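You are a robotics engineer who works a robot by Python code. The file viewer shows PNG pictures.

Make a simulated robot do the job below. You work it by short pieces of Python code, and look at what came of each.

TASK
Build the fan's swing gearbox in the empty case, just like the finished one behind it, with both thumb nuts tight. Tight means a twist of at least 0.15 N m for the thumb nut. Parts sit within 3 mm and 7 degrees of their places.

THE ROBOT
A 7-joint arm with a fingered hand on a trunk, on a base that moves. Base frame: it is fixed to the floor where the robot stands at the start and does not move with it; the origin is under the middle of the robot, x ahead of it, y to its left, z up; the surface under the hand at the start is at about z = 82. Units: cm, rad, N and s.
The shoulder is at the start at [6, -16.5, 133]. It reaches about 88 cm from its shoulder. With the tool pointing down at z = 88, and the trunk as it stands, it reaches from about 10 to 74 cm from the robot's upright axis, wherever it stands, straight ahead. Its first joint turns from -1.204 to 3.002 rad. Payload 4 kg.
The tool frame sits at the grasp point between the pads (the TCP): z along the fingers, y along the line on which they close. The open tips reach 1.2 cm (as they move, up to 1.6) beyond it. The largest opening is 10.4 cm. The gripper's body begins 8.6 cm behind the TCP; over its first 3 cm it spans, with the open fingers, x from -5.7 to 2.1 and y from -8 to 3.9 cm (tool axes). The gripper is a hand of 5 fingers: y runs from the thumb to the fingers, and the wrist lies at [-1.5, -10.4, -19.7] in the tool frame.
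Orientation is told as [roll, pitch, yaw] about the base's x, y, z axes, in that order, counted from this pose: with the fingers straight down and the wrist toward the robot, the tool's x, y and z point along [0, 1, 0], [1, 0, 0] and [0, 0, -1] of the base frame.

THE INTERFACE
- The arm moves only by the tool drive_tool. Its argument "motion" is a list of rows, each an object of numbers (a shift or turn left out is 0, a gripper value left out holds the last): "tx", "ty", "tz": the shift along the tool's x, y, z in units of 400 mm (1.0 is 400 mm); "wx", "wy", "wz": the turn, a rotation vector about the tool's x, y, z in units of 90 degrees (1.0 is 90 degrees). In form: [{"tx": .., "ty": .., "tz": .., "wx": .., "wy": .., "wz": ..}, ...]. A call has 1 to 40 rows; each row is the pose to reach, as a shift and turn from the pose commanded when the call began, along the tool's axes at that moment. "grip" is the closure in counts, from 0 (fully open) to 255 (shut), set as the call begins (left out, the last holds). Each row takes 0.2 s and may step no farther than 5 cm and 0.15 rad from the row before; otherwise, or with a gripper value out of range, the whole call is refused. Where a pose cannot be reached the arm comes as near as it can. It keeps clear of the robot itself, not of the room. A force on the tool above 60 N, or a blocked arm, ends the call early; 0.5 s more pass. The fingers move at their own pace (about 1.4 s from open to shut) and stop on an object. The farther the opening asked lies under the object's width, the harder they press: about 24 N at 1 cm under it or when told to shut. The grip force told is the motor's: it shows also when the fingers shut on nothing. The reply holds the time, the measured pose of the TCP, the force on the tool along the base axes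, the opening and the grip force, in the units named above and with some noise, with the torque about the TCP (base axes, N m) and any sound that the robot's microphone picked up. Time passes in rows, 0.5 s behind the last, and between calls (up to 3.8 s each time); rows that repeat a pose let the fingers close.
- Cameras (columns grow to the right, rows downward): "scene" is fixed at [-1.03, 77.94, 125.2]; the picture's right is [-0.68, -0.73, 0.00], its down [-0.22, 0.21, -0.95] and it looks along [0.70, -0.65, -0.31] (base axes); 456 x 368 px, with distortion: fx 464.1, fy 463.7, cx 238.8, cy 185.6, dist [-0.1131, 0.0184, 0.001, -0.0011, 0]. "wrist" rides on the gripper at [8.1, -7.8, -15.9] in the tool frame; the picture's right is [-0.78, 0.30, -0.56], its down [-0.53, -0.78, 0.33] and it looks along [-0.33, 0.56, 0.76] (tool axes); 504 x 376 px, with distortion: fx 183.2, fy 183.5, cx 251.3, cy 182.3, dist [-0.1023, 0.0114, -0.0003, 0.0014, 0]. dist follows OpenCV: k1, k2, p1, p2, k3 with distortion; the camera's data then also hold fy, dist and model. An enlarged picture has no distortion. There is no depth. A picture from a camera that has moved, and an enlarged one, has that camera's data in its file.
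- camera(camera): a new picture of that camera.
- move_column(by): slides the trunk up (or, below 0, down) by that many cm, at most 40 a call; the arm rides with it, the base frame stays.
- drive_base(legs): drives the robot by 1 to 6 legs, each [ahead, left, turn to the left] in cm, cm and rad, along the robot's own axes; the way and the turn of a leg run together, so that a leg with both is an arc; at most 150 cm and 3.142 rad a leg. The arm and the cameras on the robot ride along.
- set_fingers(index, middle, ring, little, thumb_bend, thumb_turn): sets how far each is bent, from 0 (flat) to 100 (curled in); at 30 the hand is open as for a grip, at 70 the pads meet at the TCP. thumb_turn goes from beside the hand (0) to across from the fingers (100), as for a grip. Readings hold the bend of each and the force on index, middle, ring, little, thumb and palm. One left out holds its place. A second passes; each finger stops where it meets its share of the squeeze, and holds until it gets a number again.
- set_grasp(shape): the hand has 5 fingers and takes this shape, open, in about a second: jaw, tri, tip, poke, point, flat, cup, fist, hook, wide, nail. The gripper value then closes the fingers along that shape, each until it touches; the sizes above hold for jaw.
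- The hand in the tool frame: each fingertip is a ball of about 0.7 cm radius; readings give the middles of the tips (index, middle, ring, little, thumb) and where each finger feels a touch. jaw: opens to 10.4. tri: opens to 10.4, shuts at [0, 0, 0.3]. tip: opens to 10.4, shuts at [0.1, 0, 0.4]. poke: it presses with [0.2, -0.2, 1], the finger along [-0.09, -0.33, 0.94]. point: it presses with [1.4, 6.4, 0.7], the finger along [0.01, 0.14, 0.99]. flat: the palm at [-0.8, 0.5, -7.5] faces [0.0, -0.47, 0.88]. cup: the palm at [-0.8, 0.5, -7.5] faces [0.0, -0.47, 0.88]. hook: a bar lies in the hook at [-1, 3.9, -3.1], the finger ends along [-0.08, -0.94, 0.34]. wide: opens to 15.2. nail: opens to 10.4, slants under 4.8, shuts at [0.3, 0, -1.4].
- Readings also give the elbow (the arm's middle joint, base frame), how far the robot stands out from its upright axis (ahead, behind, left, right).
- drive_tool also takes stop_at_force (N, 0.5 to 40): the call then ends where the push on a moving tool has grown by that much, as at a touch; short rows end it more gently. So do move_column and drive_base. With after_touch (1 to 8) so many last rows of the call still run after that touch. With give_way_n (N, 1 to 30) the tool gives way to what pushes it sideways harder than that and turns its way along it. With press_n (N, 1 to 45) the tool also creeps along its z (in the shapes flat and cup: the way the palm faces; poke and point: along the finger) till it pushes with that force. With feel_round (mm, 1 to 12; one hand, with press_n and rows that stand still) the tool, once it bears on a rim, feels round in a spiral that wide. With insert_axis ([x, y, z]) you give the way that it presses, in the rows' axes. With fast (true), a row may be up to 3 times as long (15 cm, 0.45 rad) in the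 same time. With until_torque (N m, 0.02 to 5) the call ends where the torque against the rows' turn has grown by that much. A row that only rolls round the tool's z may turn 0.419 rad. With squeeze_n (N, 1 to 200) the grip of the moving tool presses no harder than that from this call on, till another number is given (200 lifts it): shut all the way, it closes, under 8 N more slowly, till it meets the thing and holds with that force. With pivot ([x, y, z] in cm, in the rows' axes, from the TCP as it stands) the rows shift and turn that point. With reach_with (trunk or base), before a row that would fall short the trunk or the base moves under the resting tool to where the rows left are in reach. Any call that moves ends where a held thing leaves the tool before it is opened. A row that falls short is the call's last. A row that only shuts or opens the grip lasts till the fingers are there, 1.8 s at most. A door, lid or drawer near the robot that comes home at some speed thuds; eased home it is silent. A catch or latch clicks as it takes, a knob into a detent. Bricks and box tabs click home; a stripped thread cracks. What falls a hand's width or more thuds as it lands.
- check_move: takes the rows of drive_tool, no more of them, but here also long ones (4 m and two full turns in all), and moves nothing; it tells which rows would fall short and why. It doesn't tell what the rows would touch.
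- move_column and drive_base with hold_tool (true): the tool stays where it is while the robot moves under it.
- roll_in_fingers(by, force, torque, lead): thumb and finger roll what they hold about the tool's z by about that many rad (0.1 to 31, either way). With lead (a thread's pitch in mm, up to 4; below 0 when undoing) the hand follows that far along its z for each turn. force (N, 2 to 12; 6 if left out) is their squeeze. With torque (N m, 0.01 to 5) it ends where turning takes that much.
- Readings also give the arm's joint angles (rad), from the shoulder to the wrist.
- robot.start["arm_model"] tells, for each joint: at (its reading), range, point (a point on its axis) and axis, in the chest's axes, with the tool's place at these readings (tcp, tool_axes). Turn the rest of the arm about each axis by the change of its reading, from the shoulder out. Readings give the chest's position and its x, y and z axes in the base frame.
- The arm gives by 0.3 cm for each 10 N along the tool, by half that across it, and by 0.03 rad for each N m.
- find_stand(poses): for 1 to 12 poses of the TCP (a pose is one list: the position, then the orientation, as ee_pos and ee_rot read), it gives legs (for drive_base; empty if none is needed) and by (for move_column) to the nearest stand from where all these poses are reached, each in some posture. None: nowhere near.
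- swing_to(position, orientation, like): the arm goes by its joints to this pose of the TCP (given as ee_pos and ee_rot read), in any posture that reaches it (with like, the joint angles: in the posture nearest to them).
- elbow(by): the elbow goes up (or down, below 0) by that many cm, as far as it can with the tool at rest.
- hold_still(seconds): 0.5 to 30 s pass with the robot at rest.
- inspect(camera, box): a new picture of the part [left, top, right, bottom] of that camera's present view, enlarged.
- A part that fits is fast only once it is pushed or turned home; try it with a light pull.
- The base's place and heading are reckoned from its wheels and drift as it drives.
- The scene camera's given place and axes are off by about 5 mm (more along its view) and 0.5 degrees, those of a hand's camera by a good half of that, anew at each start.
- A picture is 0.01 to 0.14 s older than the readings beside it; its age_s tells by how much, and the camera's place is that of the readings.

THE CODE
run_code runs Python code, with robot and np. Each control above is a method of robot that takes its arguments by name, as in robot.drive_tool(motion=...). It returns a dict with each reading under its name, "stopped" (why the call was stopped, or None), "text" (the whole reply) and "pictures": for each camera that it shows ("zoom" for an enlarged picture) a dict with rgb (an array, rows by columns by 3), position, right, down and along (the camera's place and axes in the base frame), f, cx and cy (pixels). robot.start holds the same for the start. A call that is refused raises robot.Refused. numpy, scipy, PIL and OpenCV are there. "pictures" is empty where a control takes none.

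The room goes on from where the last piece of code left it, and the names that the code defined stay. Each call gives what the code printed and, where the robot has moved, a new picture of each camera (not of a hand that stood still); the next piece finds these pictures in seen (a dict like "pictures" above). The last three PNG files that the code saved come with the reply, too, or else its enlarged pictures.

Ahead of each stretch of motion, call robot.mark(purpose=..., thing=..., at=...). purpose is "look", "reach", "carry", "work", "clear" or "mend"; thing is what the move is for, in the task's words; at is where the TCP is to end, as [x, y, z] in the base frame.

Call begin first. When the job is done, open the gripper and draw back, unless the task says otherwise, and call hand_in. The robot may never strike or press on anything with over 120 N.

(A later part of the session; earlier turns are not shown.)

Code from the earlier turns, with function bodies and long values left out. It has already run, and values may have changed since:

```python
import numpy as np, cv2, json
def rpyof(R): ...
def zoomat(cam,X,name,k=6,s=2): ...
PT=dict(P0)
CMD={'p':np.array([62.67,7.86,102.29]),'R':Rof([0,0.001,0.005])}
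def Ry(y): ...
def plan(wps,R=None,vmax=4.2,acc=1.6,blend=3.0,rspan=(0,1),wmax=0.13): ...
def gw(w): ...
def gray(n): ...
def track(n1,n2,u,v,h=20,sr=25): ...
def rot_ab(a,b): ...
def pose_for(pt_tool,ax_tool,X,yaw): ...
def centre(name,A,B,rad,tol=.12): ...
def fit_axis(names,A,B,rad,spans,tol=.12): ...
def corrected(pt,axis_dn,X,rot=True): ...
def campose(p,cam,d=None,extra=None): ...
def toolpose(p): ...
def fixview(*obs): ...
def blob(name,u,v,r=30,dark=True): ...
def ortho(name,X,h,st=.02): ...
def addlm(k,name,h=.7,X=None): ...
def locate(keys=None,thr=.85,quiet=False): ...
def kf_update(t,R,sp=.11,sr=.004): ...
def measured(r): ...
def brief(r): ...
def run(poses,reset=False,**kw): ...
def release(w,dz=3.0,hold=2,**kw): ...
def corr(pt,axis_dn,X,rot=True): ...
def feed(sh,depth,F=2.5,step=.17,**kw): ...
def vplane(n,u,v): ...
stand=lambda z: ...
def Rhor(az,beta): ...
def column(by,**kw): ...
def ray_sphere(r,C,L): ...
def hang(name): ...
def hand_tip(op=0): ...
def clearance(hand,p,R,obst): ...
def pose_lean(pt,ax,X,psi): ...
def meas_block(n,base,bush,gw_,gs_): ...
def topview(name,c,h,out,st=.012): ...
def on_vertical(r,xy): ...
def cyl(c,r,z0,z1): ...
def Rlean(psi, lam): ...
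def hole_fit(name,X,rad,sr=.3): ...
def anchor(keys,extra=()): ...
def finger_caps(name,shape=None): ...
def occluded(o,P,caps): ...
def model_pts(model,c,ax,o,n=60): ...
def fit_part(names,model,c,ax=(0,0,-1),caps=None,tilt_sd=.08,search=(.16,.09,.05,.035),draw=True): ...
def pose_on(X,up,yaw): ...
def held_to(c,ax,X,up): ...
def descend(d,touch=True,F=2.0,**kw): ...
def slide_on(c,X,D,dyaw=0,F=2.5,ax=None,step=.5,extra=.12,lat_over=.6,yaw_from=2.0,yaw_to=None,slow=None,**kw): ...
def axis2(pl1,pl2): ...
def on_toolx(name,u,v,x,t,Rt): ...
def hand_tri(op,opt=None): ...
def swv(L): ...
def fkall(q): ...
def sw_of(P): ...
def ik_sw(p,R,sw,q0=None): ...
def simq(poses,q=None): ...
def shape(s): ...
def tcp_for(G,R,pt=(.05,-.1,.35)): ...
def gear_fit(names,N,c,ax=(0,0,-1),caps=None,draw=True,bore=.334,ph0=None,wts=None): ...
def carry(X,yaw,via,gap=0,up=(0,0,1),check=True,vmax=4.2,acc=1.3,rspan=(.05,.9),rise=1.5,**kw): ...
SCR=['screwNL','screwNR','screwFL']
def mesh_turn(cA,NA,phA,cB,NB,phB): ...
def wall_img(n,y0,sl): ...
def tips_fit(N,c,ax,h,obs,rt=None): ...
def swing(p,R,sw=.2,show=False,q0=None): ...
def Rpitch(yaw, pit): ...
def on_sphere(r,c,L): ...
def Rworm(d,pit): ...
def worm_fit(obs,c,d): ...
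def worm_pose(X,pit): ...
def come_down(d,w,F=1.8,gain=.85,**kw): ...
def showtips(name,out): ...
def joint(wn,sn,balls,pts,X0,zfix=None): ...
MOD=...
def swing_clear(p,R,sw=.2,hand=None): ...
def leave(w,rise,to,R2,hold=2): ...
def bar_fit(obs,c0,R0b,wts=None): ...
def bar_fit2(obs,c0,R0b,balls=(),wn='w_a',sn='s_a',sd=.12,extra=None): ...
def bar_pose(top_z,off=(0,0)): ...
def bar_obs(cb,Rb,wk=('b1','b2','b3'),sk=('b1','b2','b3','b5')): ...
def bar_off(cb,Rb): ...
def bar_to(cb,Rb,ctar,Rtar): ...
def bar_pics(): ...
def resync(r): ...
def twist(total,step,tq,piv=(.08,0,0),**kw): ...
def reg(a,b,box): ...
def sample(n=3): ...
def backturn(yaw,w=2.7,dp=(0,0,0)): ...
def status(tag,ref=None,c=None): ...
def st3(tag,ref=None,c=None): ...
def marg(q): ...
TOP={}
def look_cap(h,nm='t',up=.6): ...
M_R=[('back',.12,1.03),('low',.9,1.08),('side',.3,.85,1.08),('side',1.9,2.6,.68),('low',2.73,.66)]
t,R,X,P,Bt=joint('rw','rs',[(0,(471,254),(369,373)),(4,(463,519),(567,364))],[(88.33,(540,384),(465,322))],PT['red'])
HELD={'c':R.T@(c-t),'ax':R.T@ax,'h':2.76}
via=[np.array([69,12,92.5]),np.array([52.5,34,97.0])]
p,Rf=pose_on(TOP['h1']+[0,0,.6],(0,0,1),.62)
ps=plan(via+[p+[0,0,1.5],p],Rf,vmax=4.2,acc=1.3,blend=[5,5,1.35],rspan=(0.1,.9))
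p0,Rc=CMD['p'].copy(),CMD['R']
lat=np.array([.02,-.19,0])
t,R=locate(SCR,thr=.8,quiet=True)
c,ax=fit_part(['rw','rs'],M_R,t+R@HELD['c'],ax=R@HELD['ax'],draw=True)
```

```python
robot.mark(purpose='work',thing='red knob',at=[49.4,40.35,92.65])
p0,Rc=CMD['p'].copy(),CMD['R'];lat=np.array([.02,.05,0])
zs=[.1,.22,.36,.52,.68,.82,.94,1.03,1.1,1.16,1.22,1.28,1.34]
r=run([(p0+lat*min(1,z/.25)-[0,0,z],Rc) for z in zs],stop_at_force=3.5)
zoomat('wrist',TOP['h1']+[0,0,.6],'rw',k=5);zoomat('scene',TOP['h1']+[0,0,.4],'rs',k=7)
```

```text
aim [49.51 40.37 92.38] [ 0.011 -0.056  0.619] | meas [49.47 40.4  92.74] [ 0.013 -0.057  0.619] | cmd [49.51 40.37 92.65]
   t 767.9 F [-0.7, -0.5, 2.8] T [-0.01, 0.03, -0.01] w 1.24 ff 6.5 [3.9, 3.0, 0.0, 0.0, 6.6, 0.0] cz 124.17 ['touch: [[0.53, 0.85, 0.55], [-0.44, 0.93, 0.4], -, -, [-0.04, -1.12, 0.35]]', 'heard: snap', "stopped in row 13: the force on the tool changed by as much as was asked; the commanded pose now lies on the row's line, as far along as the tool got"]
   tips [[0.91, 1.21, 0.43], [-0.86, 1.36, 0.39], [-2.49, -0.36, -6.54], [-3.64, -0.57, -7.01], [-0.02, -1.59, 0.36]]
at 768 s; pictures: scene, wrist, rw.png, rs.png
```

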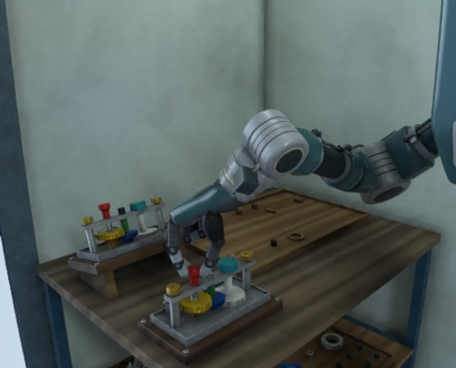

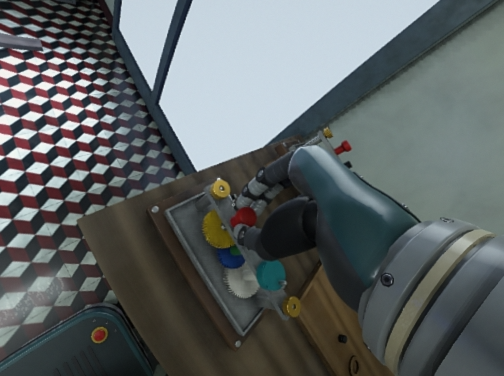

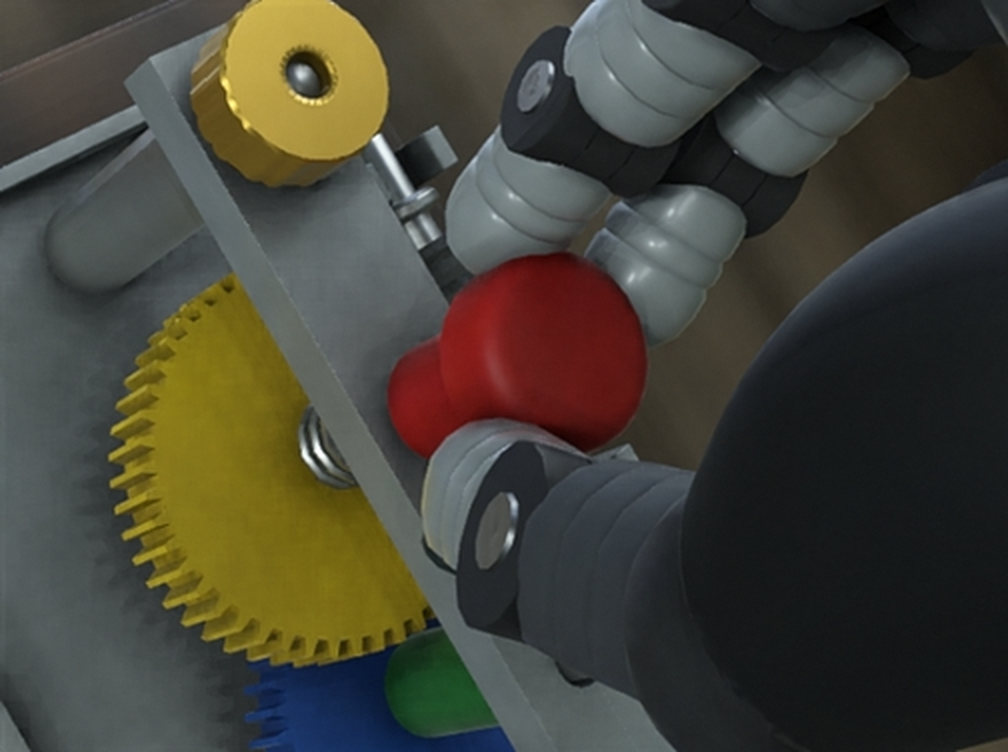

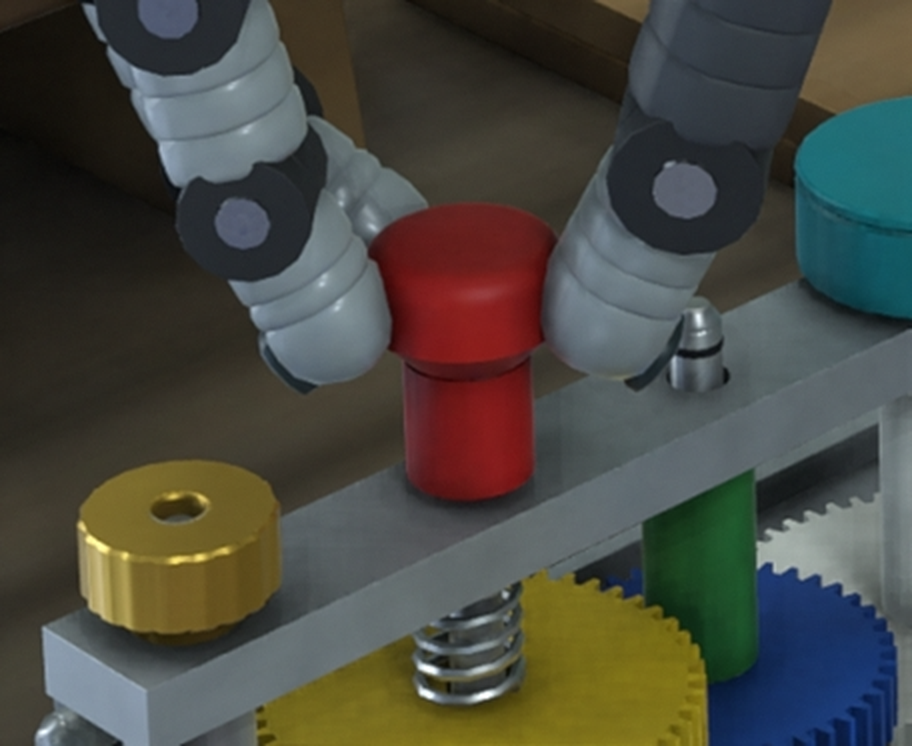

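```python
robot.mark(purpose='clear',thing='red knob',at=[52,33,96])
p0,Rc=CMD['p'].copy(),CMD['R']
ps=[(p0,Rc)]*3+plan([p0+[0,0,3.2],np.array([52,33,96.2])],Ry(.55),vmax=3.6,acc=1.0,blend=1.3,rspan=(.35,1))
r=run(ps,grip=gw(3.0),squeeze_n=20)
MOD['red']=(TOP['h1'],1.15,92.9)
hov=PT['black']+[0,0,2.8];Rt=Ry(.5)
print(swing_clear(hov,Rt,.3,hand_tri(1.5)));swing(hov,Rt,.3,show=True)
zoomat('scene',np.array([49.6,37,90]),'as',k=4.5)
```

```text
aim [52.  33.  96.2] [0.   0.   0.55] | meas [52.09 32.96 96.03] [-0.003 -0.     0.552] | cmd [52.02 32.99 96.11]
   t 771.5 F [-0.2, -0.1, 0.5] T [0.0, -0.03, -0.02] w 3.01 ff 0.0 [0.0, 0.0, 0.0, 0.1, 0.0, 0.0] cz 124.17 []
   tips [[0.85, 2.17, 0.42], [-0.76, 2.25, 0.35], [-2.44, -0.69, -5.52], [-3.6, -0.75, -6.15], [0.01, -2.46, 0.31]]
(2.95, 'thumb', 'teal', np.float64(0.0))
[ 0.864  0.12  -1.211  2.007  0.414 -1.67   0.899] [ 0.23  0.21 -0.3   1.95  0.36 -1.45 -0.07]
   [52.  33.  96.3] [-0.01 -0.    0.55] el [ 43.4  -2.8 102.6] wr [ 43.8  26.3 116. ] cam [ 41.   35.9 112.1]
   [53.4 32.1 96.4] [ 0.03 -0.01  0.57] el [ 41.8  -3.3 100.8] wr [ 45.7  24.6 116. ] cam [ 42.7  34.2 112.5]
   [55.1 30.5 96.2] [ 0.06 -0.01  0.57] el [40.  -3.9 99.1] wr [ 47.5  22.5 115.7] cam [ 44.4  32.2 112.4]
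   [56.8 28.5 95.6] [ 0.07 -0.02  0.57] el [38.  -4.4 97.5] wr [ 49.2  20.1 114.9] cam [ 46.2  29.8 111.8]
   [58.3 25.8 94.5] [ 0.08 -0.03  0.57] el [36.  -5.  96.1] wr [ 50.7  17.3 113.8] cam [ 47.7  27.1 110.8]
   [59.7 22.6 93. ] [ 0.08 -0.03  0.55] el [33.8 -5.6 94.8] wr [ 51.9  14.3 112.3] cam [ 49.1  24.1 109.3]
   [60.8 18.9 91.2] [ 0.06 -0.03  0.54] el [31.5 -6.2 93.8] wr [ 52.8  11.  110.5] cam [ 50.1  20.8 107.4]
   [61.4 14.7 89.1] [ 0.04 -0.02  0.52] el [29.1 -6.8 92.8] wr [ 53.2   7.4 108.6] cam [ 50.7  17.2 105.2]
   [61.5 10.  86.8] [-0.   0.   0.5] el [26.6 -7.4 92.1] wr [ 53.    3.7 106.5] cam [ 50.8  13.4 102.7]
at 771 s; pictures: scene, wrist, as.png
```

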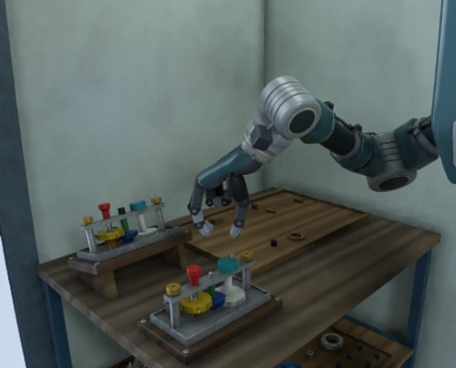

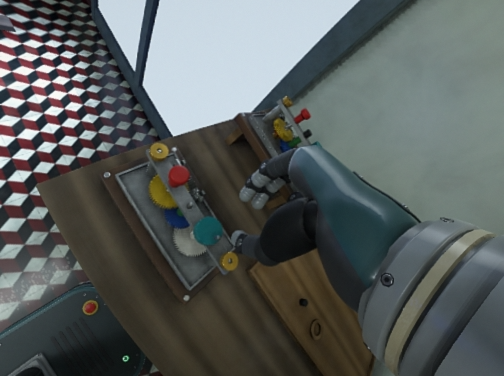

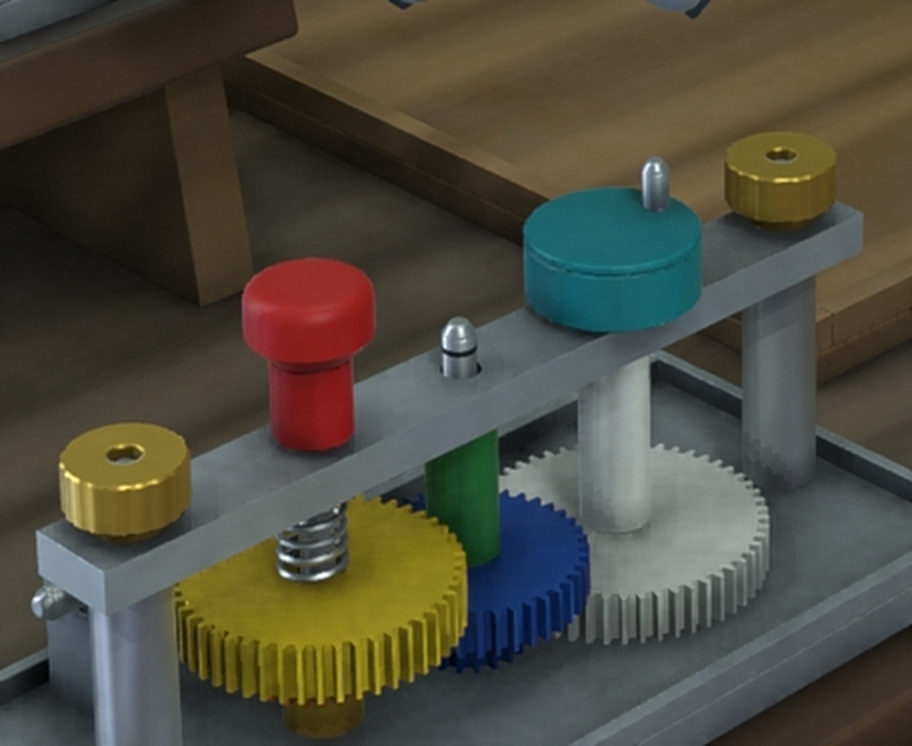

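```python
robot.mark(purpose='reach',thing='black cap',at=[61.49,10.05,84.1])
print(swing_clear(hov,Rt,.45,hand_tri(1.5)))
r=swing(hov+[0,0,1.2],Rt,.45)
r=shape('tip')
r=run([(hov+[0,0,z],Rt) for z in (1.1,.8,.4,.1,0)],grip=gw(2.3),squeeze_n=20)
zoomat('wrist',PT['black']+[0,0,1],'bw',k=5);zoomat('scene',PT['black']+[0,0,1],'bs',k=8)
```

```text
(2.91, 'thumb', 'teal', np.float64(0.05))
swing meas [61.53 10.01 87.97] [0.005 0.    0.499] elbow [28.12, -11.33, 93.53] None
   t 773.5 F [-0.1, 0.2, 0.3] T [0.01, 0.02, 0.01] w 3.01 ff 0.0 [0.1, 0.1, 0.0, 0.0, 0.1, 0.0] cz 124.16 []
   tips [[0.85, 2.17, 0.42], [-0.76, 2.25, 0.35], [-2.44, -0.69, -5.52], [-3.6, -0.75, -6.15], [0.01, -2.46, 0.31]]
   t 774.4 F [1.1, 0.1, 0.0] T [0.01, 0.0, 0.0] w 9.19 ff 0.1 [0.0, 0.1, 0.0, 0.0, 0.0, 0.0] cz 124.16 []
   tips [[0.18, 5.8, 0.36], [-1.04, -0.34, -4.38], [-2.44, -0.69, -5.52], [-3.6, -0.75, -6.15], [-0.08, -5.93, 0.27]]
aim [61.49 10.05 86.8 ] [0.  0.  0.5] | meas [61.54 10.1  86.76] [ 0.006 -0.001  0.5  ] | cmd [61.51 10.07 86.79]
   t 777.2 F [-0.1, 1.0, 0.3] T [0.02, 0.0, -0.01] w 2.22 ff 0.1 [0.0, 0.0, 0.0, 0.0, 0.0, 0.1] cz 124.16 []
   tips [[0.02, 1.74, 0.45], [-0.94, -0.36, -4.7], [-2.44, -0.69, -5.52], [-3.6, -0.75, -6.15], [-0.02, -1.88, 0.26]]
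at 777 s; pictures: scene, wrist, bw.png, bs.png
```

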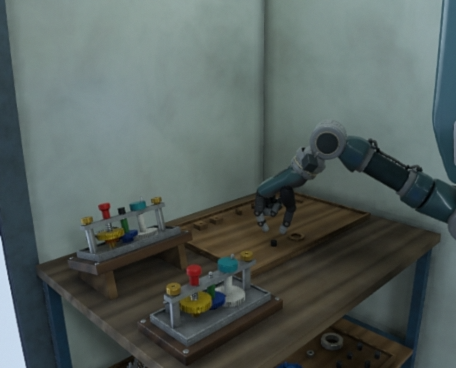

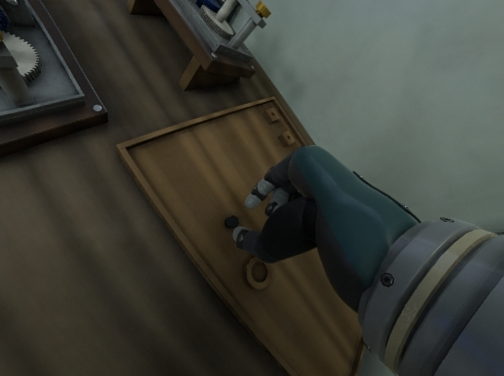

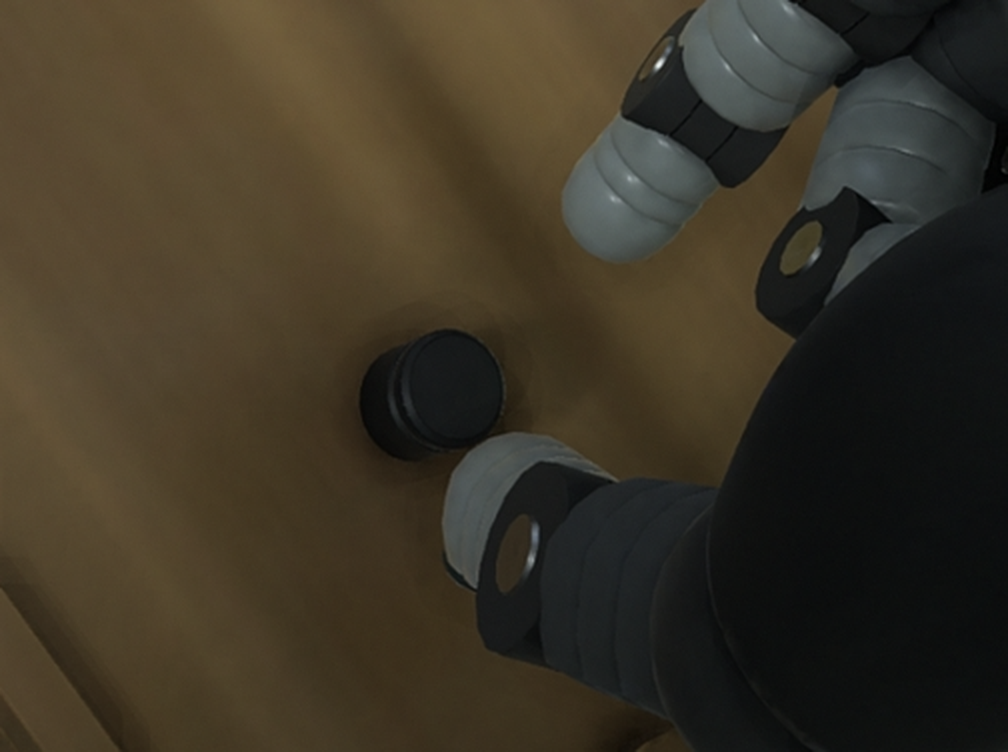

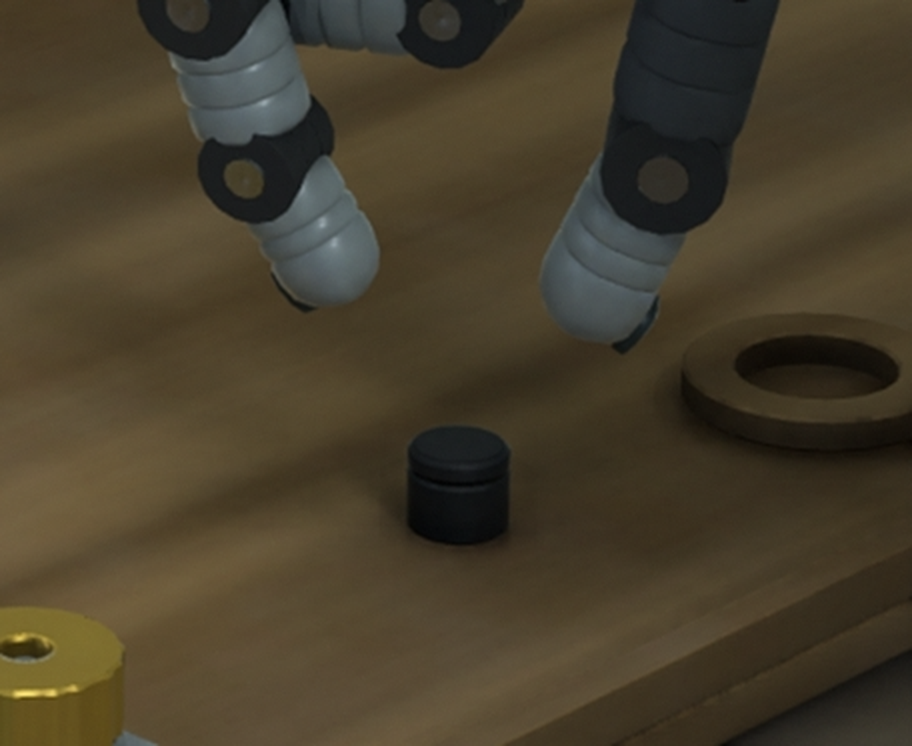

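```python
t,R,X,P,Bt=joint('bw','bs',[(0,(618,207),(333,260)),(4,(515,505),(597,287))],[(84.0,(456,388),(459,446))],PT['black'])
M_B=[('back',.08,.66),('low',1.13,.66),('side',.4,1.05,.68)]
c,ax=fit_part(['bw','bs'],M_B,X,draw=True,tilt_sd=.003)
print('in tool',(R.T@(c-t)).round(2))
```

```text
tool [61.56 10.08 86.87] part [61.48 10.05 83.99] balls [[-0.01, 1.71, 0.43], [0.05, -1.92, 0.28]] part in tool [ 0.01 -0.09  0.35] contact z 86.51 rms 0.28
  fit [61.454 10.073 84.026] axis [-0. -0. -1.] tilt deg 0.0 n [76, 81] inl 0.9
in tool [ 0.03 -0.1   2.84]
at 777 s; pictures: bw.png, bs.png
```

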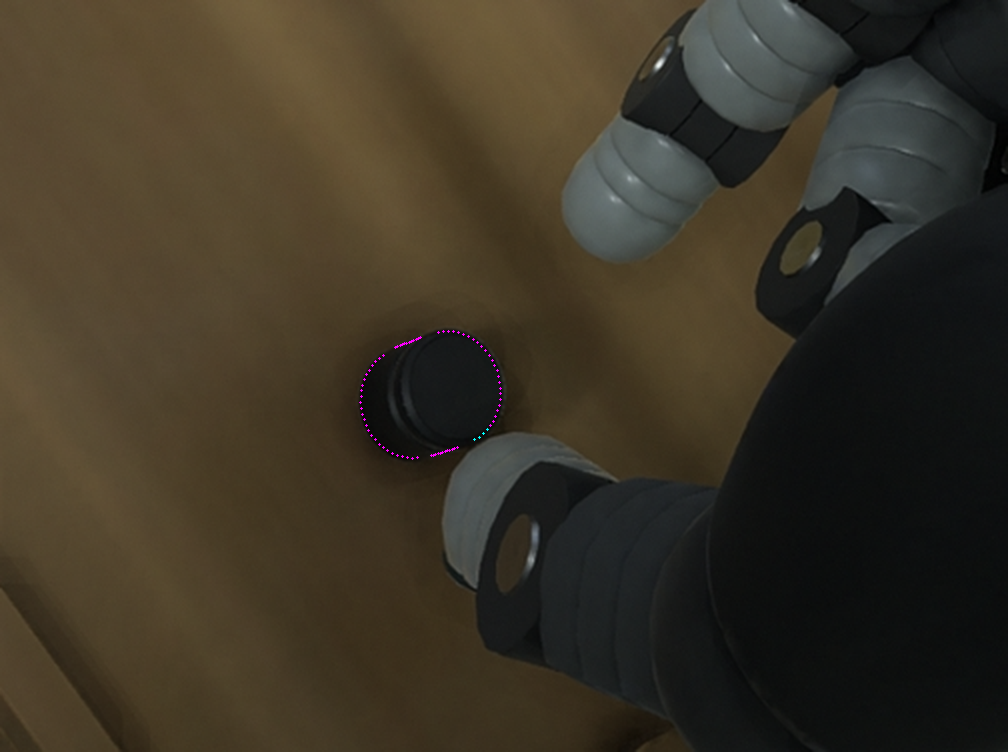

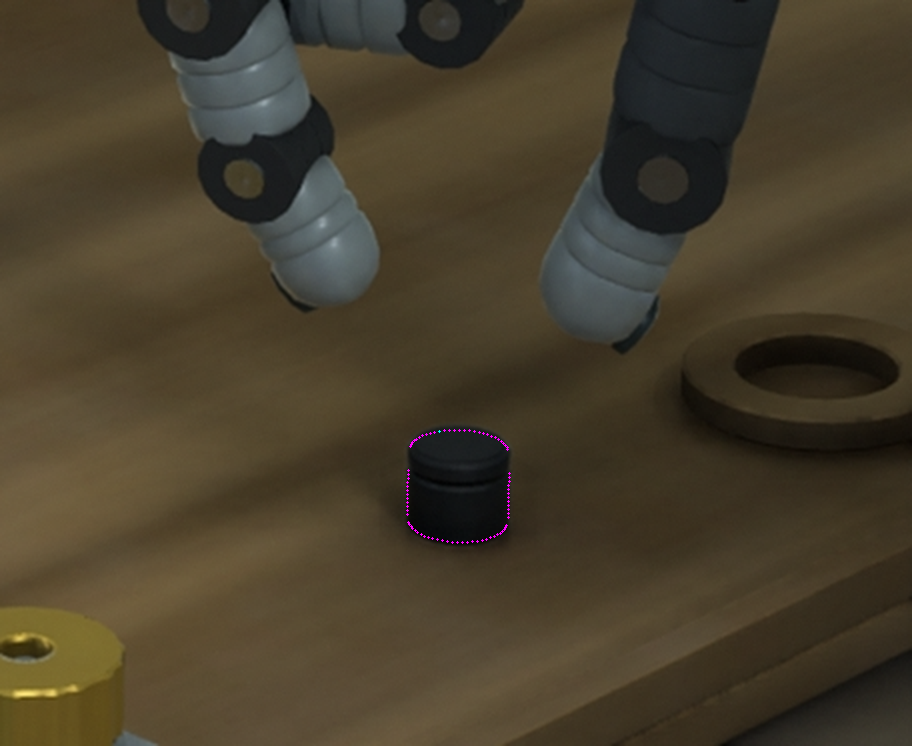

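```python
r=come_down(np.array([0,0,-2.7]),2.3,gain=1)
zoomat('wrist',PT['black']+[0,0,0],'bw',k=5);zoomat('scene',PT['black']+[0,0,0],'bs',k=8)
```

```text
aim [61.51 10.07 84.09] [ 0.002 -0.     0.5  ] | meas [61.41 10.17 84.03] [0.005 0.    0.5  ] | cmd [61.48 10.1  84.07]
   t 779.2 F [-0.3, 0.5, -0.1] T [0.01, -0.01, 0.04] w 2.22 ff 0.0 [0.0, 0.0, 0.0, 0.0, 0.0, 0.0] cz 124.16 []
   tips [[0.02, 1.74, 0.45], [-0.94, -0.36, -4.7], [-2.44, -0.69, -5.52], [-3.6, -0.75, -6.15], [-0.02, -1.88, 0.26]]
at 779 s; pictures: scene, wrist, bw.png, bs.png
```

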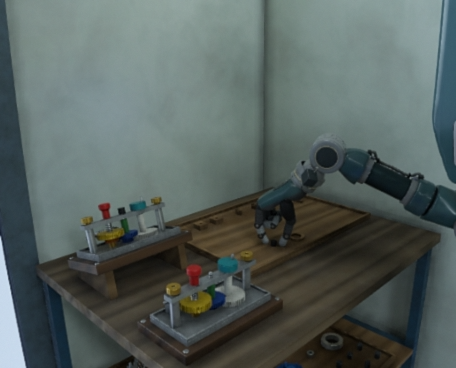

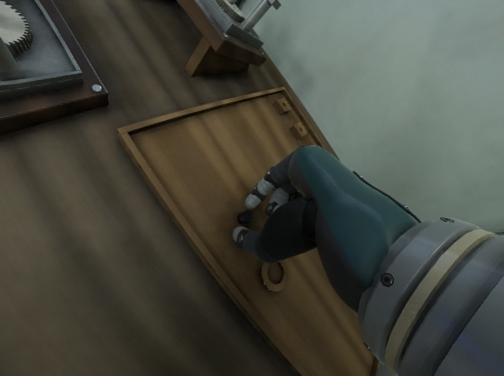

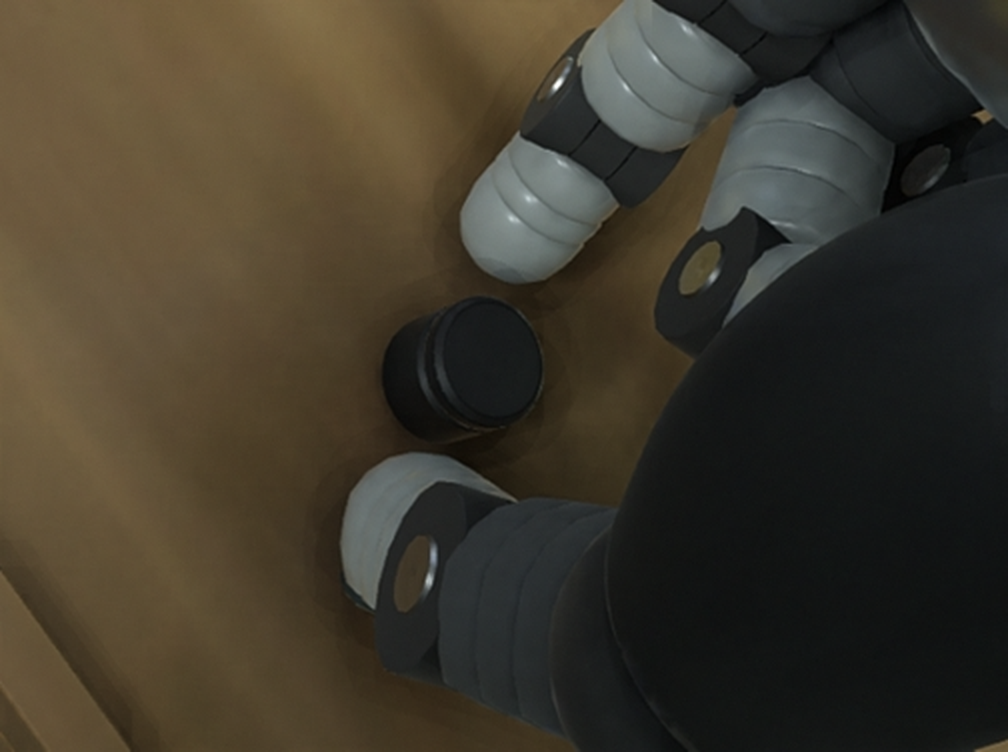

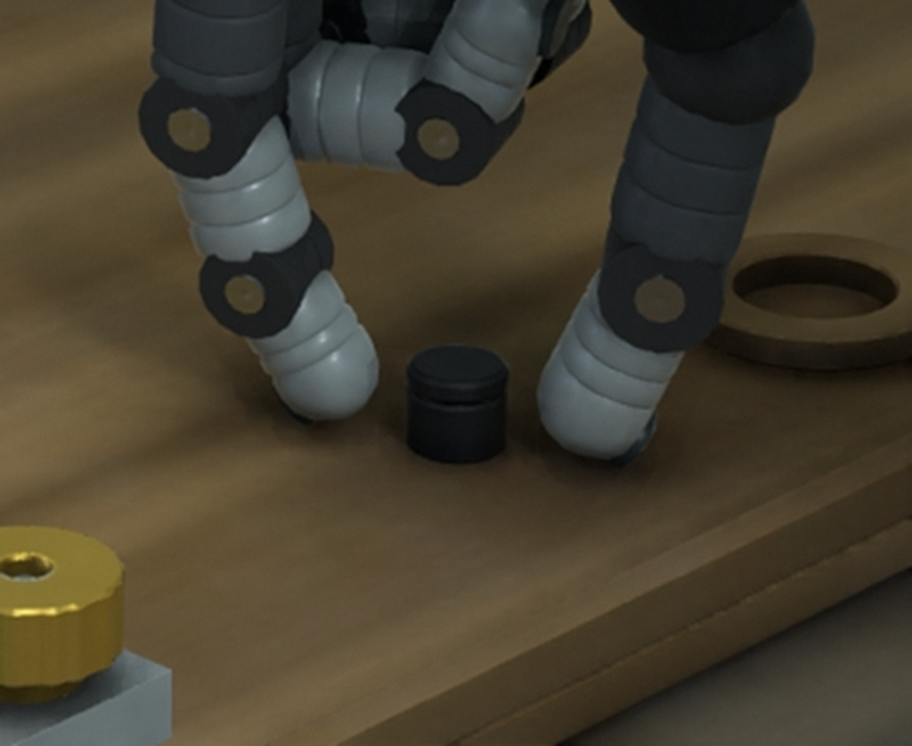

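```python
t,R,X,P,Bt=joint('bw','bs',[(0,(516,227),(333,375)),(4,(413,525),(594,404))],[(84.0,(492,360),(458,366))],PT['black'])
M_B=[('back',.06,.67),('low',1.13,.66),('side',.4,1.05,.68)]
c,ax=fit_part(['bw','bs'],M_B,X,draw=False,tilt_sd=.003)
print('in tool',(R.T@(c-t)).round(2))
```

```text
tool [61.42 10.16 84.09] part [61.45 10.08 84.01] balls [[-0.0, 1.71, 0.43], [0.06, -1.91, 0.28]] part in tool [-0.08 -0.01  0.35] contact z 83.74 rms 0.25
  fit [61.434 10.097 84.035] axis [ 0. -0. -1.] tilt deg 0.0 n [80, 82] inl 0.97
in tool [-0.06 -0.01  0.06]
at 779 s; pictures: none, as the robot has not moved
```

```python
p=CMD['p']+R@np.array([-.07,.05,0])+[0,0,.01]
r=run([(p,CMD['R'])]*2,grip=255,squeeze_n=4.5)
f=r['finger forces'];T=np.array(r['fingertips'])
zoomat('wrist',PT['black'],'bw',k=5);zoomat('scene',PT['black'],'bs',k=8)
if min(f[0],f[4])>2 and r['gripper_width']>.5 and max(abs(T[0,0]),abs(T[4,0]))<.25:
    robot.mark(purpose='carry',thing='black cap',at=[49.58,37.07,91.3])
    r=run([(CMD['p']+[0,0,z],CMD['R']) for z in (.2,.7,1.5,2.3,2.7)])
    zoomat('wrist',PT['black']+[0,0,2.4],'bw',k=5);zoomat('scene',PT['black']+[0,0,2.4],'bs',k=8)
```

```text
aim [61.56 10.06 84.08] [ 0.003 -0.     0.5  ] | meas [61.58 10.03 84.08] [ 0.004 -0.001  0.499] | cmd [61.56 10.06 84.08]
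   t 780.5 F [0.2, 0.1, -0.8] T [-0.04, -0.03, 0.03] w 1.12 ff 4.6 [4.6, 0.0, 0.1, 0.1, 4.6, 0.1] cz 124.16 ['touch: [[0.13, 0.67, 0.46], -, -, -, [0.03, -0.77, 0.26]]']
   tips [[0.07, 1.25, 0.38], [-0.9, -0.33, -5.1], [-2.47, -0.69, -5.91], [-3.64, -0.85, -6.51], [-0.03, -1.15, 0.34]]
aim [61.56 10.06 86.78] [ 0.003 -0.     0.5  ] | meas [61.55 10.17 86.91] [ 0.007 -0.001  0.499] | cmd [61.56 10.08 86.81]
   t 782.0 F [0.5, 0.0, -0.2] T [-0.01, 0.0, -0.03] w 1.03 ff 5.0 [4.7, 0.0, 0.2, 0.0, 4.6, 0.0] cz 124.16 ['touch: [[0.13, 0.7, 0.41], -, -, -, [0.01, -0.68, 0.25]]']
   tips [[0.07, 1.25, 0.38], [-0.75, -0.3, -5.5], [-2.63, -0.6, -6.25], [-3.53, -0.59, -6.89], [-0.03, -1.15, 0.34]]
at 782 s; pictures: scene, wrist, bw.png, bs.png
```

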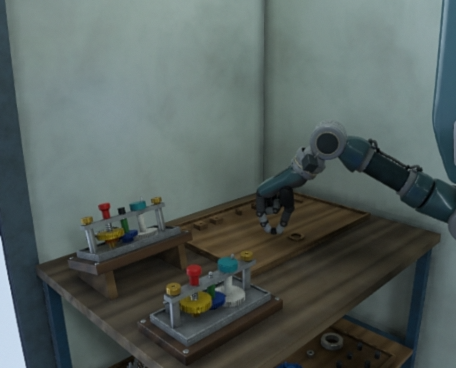

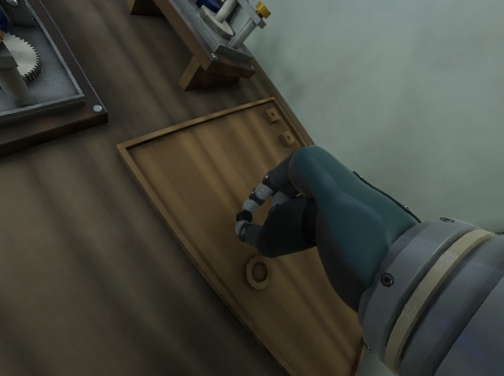

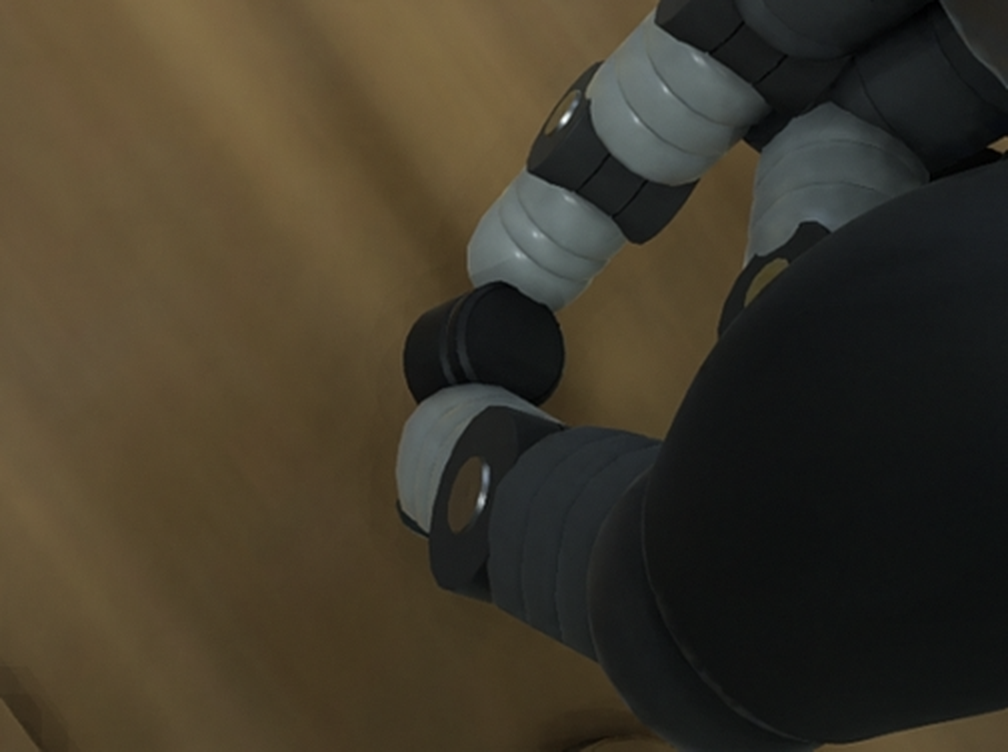

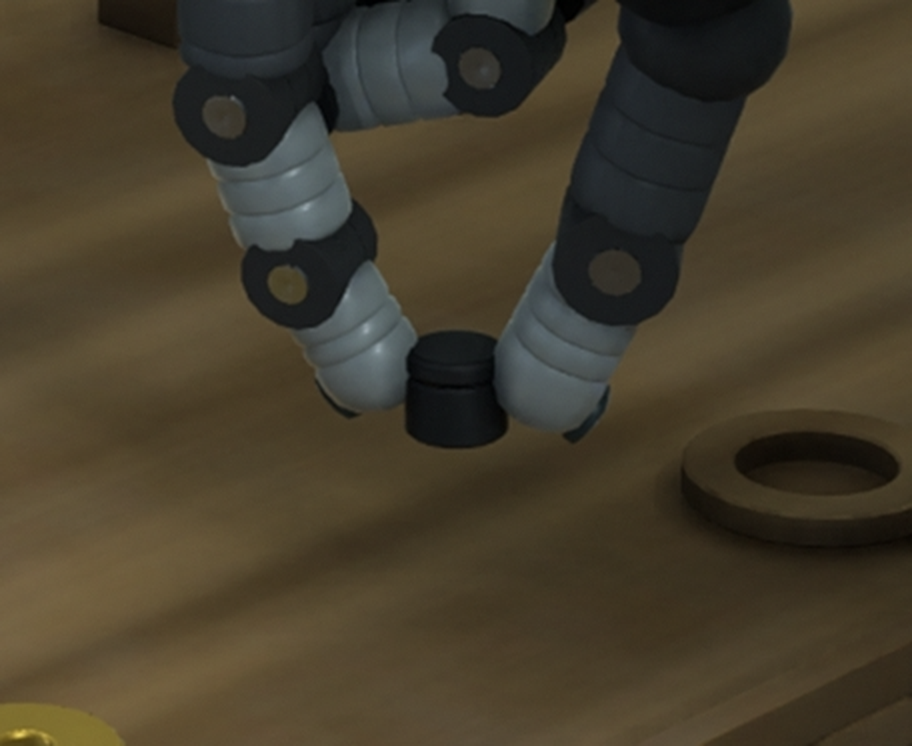

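```python
t,R,X,P,Bt=joint('bw','bs',[(0,(523,262),(378,364)),(4,(468,456),(549,379))],[(86.85,(515,344),(458,351))],PT['black'])
c,ax=fit_part(['bw','bs'],M_B,X,draw=True,tilt_sd=.04)
print('in tool',(R.T@(c-t)).round(2),(R.T@ax).round(3))
HELD={'c':R.T@(c-t),'ax':R.T@ax,'h':1.17}
via=[np.array([59,16,91.5]),np.array([53.5,34,96.0])]
p,Rf=pose_on(TOP['h2']+[0,0,.55],(0,0,1),.5)
ps=plan(via+[p+[0,0,2.2],p],Rf,vmax=4.0,acc=1.2,blend=[5,5,1.8],rspan=(0.1,.9))
print(len(ps),p,rpyof(Rf))
M2={k:v for k,v in MOD.items() if k not in('h2','h1')}
for (p_,R_),q in list(zip(ps,simq(ps))): print(p_.round(1),q.round(2),fkall(q)[0][3].round(1),round(marg(q),2),clearance(hand_tip(.5),p_,R_,M2)[:3])
print(clearance(hand_tip(1.0),p-[0,0,1.5],Rf,M2))
```

```text
tool [61.45 10.17 86.91] part [61.44 10.2  86.84] balls [[0.11, 1.05, 0.4], [-0.0, -1.23, 0.32]] part in tool [0.03 0.   0.36] contact z 86.56 rms 0.36
  fit [61.364 10.22  86.879] axis [ 0.051 -0.005 -0.999] tilt deg 2.9 n [52, 58] inl 0.96
in tool [ 0.09 -0.05  0.03] [-0.035  0.041  0.999]
12 [49.673 37.021 92.679] [0.035 0.041 0.501]
[61.4 10.5 87.2] [ 0.29  0.34 -0.42  1.96  0.43 -1.41  0.07] [ 28.1 -11.1  93.6] 0.56 (9, None)
[60.8 11.8 88.2] [ 0.3   0.31 -0.44  1.99  0.4  -1.45  0.1 ] [ 28.5 -10.4  93.5] 0.53 (9, None)
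[59.9 14.  89.8] [ 0.33  0.27 -0.48  2.02  0.36 -1.52  0.15] [29.3 -8.9 93.4] 0.49 (9, None)
[58.7 17.2 91.5] [ 0.36  0.2  -0.54  2.05  0.31 -1.6   0.2 ] [30.4 -6.6 93.4] 0.41 (9, None)
[57.6 20.7 92.7] [ 0.39  0.13 -0.6   2.05  0.24 -1.66  0.26] [31.4 -4.  93.4] 0.35 (9, None)
[56.5 24.3 93.6] [ 0.41  0.05 -0.67  2.03  0.18 -1.7   0.3 ] [32.1 -1.2 93.6] 0.31 (5.88, 'thumb', 'nutRb')
[55.4 27.9 94.5] [ 0.44 -0.03 -0.73  2.    0.13 -1.74  0.35] [32.8  1.6 94. ] 0.27 (3.67, 'thumb', 'nutRb')
[54.2 31.5 95.3] [ 0.46 -0.11 -0.79  1.96  0.07 -1.76  0.4 ] [33.2  4.5 94.6] 0.24 (2.92, 'thumb', 'teal')
[52.3 34.8 95.6] [ 0.46 -0.18 -0.86  1.92  0.02 -1.78  0.45] [32.8  6.9 95. ] 0.22 (2.34, 'thumb', 'teal')
[50.2 36.6 94.8] [ 0.43 -0.2  -0.92  1.91 -0.02 -1.78  0.49] [31.7  7.8 94.7] 0.2 (1.77, 'thumb', 'teal')
[49.7 37.  93.3] [ 0.4  -0.19 -0.95  1.9  -0.04 -1.74  0.5 ] [30.9  7.4 94.2] 0.21 (1.05, 'index', 'red')
[49.7 37.  92.7] [ 0.39 -0.19 -0.95  1.9  -0.04 -1.72  0.51] [30.7  7.2 94. ] 0.22 (0.91, 'thumb', 'teal')
(0.84, 'thumb', 'teal')
at 782 s; pictures: bw.png, bs.png
```

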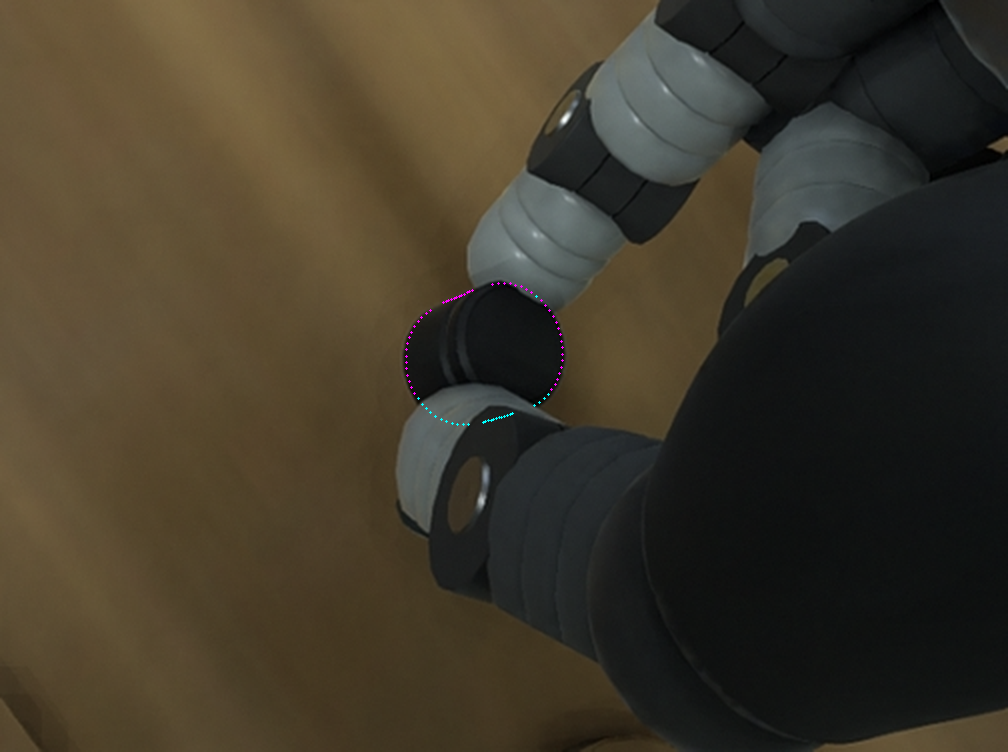

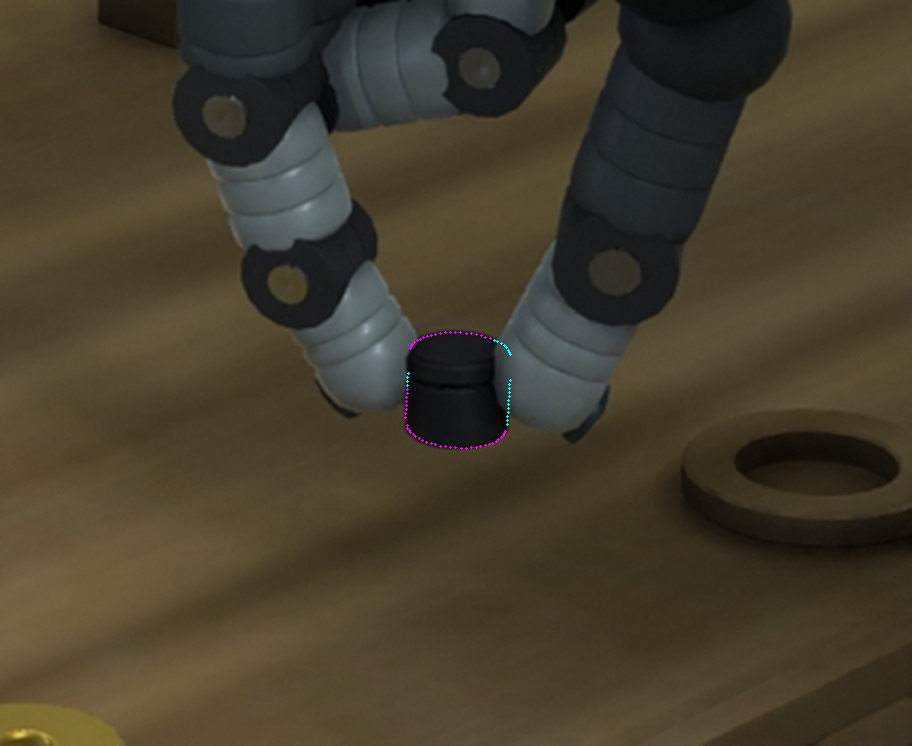

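```python
a=np.array([-.018,.02,1]);HELD={'c':np.array([.06,-.03,.03]),'ax':a/np.linalg.norm(a),'h':1.17}
p,Rf=pose_on(TOP['h2']+[0,0,.5],(0,0,1),.5)
ps=plan(via+[p+[0,0,2.4],p],Rf,vmax=3.8,acc=1.0,blend=[5,5,1.8],rspan=(0.1,.9))
r=run(ps)
t,R=locate(SCR,thr=.8,quiet=True)
zoomat('wrist',TOP['h2']+[0,0,.8],'bw',k=5);zoomat('scene',TOP['h2']+[0,0,.7],'bs',k=9)
c,ax=fit_part(['bw','bs'],M_B,t+R@HELD['c'],ax=R@HELD['ax'],draw=True,tilt_sd=.04)
print('in tool',(R.T@(c-t)).round(2),(R.T@ax).round(3),'bottom off',(c+ax*1.17-TOP['h2']).round(2))
```

```text
aim [49.64 37.03 92.63] [0.018 0.02  0.5  ] | meas [49.51 36.91 92.64] [0.019 0.022 0.504] | cmd [49.58 36.99 92.63]
   t 785.6 F [-0.6, -0.1, 0.3] T [0.04, -0.01, 0.01] w 1.03 ff 4.7 [4.5, 0.1, 0.0, 0.0, 4.5, 0.0] cz 124.04 ['touch: [[0.08, 0.76, 0.35], -, -, -, [0.11, -0.77, 0.29]]']
   tips [[0.07, 1.25, 0.38], [-0.75, -0.3, -5.5], [-2.51, -0.45, -6.2], [-3.53, -0.59, -6.89], [0.1, -1.17, 0.32]]
  used ['screwNL', 'screwNR'] view 315 [-0.0145, -0.0206, 0.0147, -0.0008, 0.0003, 0.0002] res [-0.1, 0.0, 0.1, 0.0]
  tool [49.522 36.928 92.667] [0.018 0.023 0.505]
  fit [49.463 37.026 92.556] axis [ 0.071 -0.    -0.997] tilt deg 4.1 n [43, 52] inl 0.9
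in tool [ 0.11 -0.    0.11] [-0.053  0.086  0.995] bottom off [-0.04 -0.05  0.46]
at 786 s; pictures: scene, wrist, bw.png, bs.png
```

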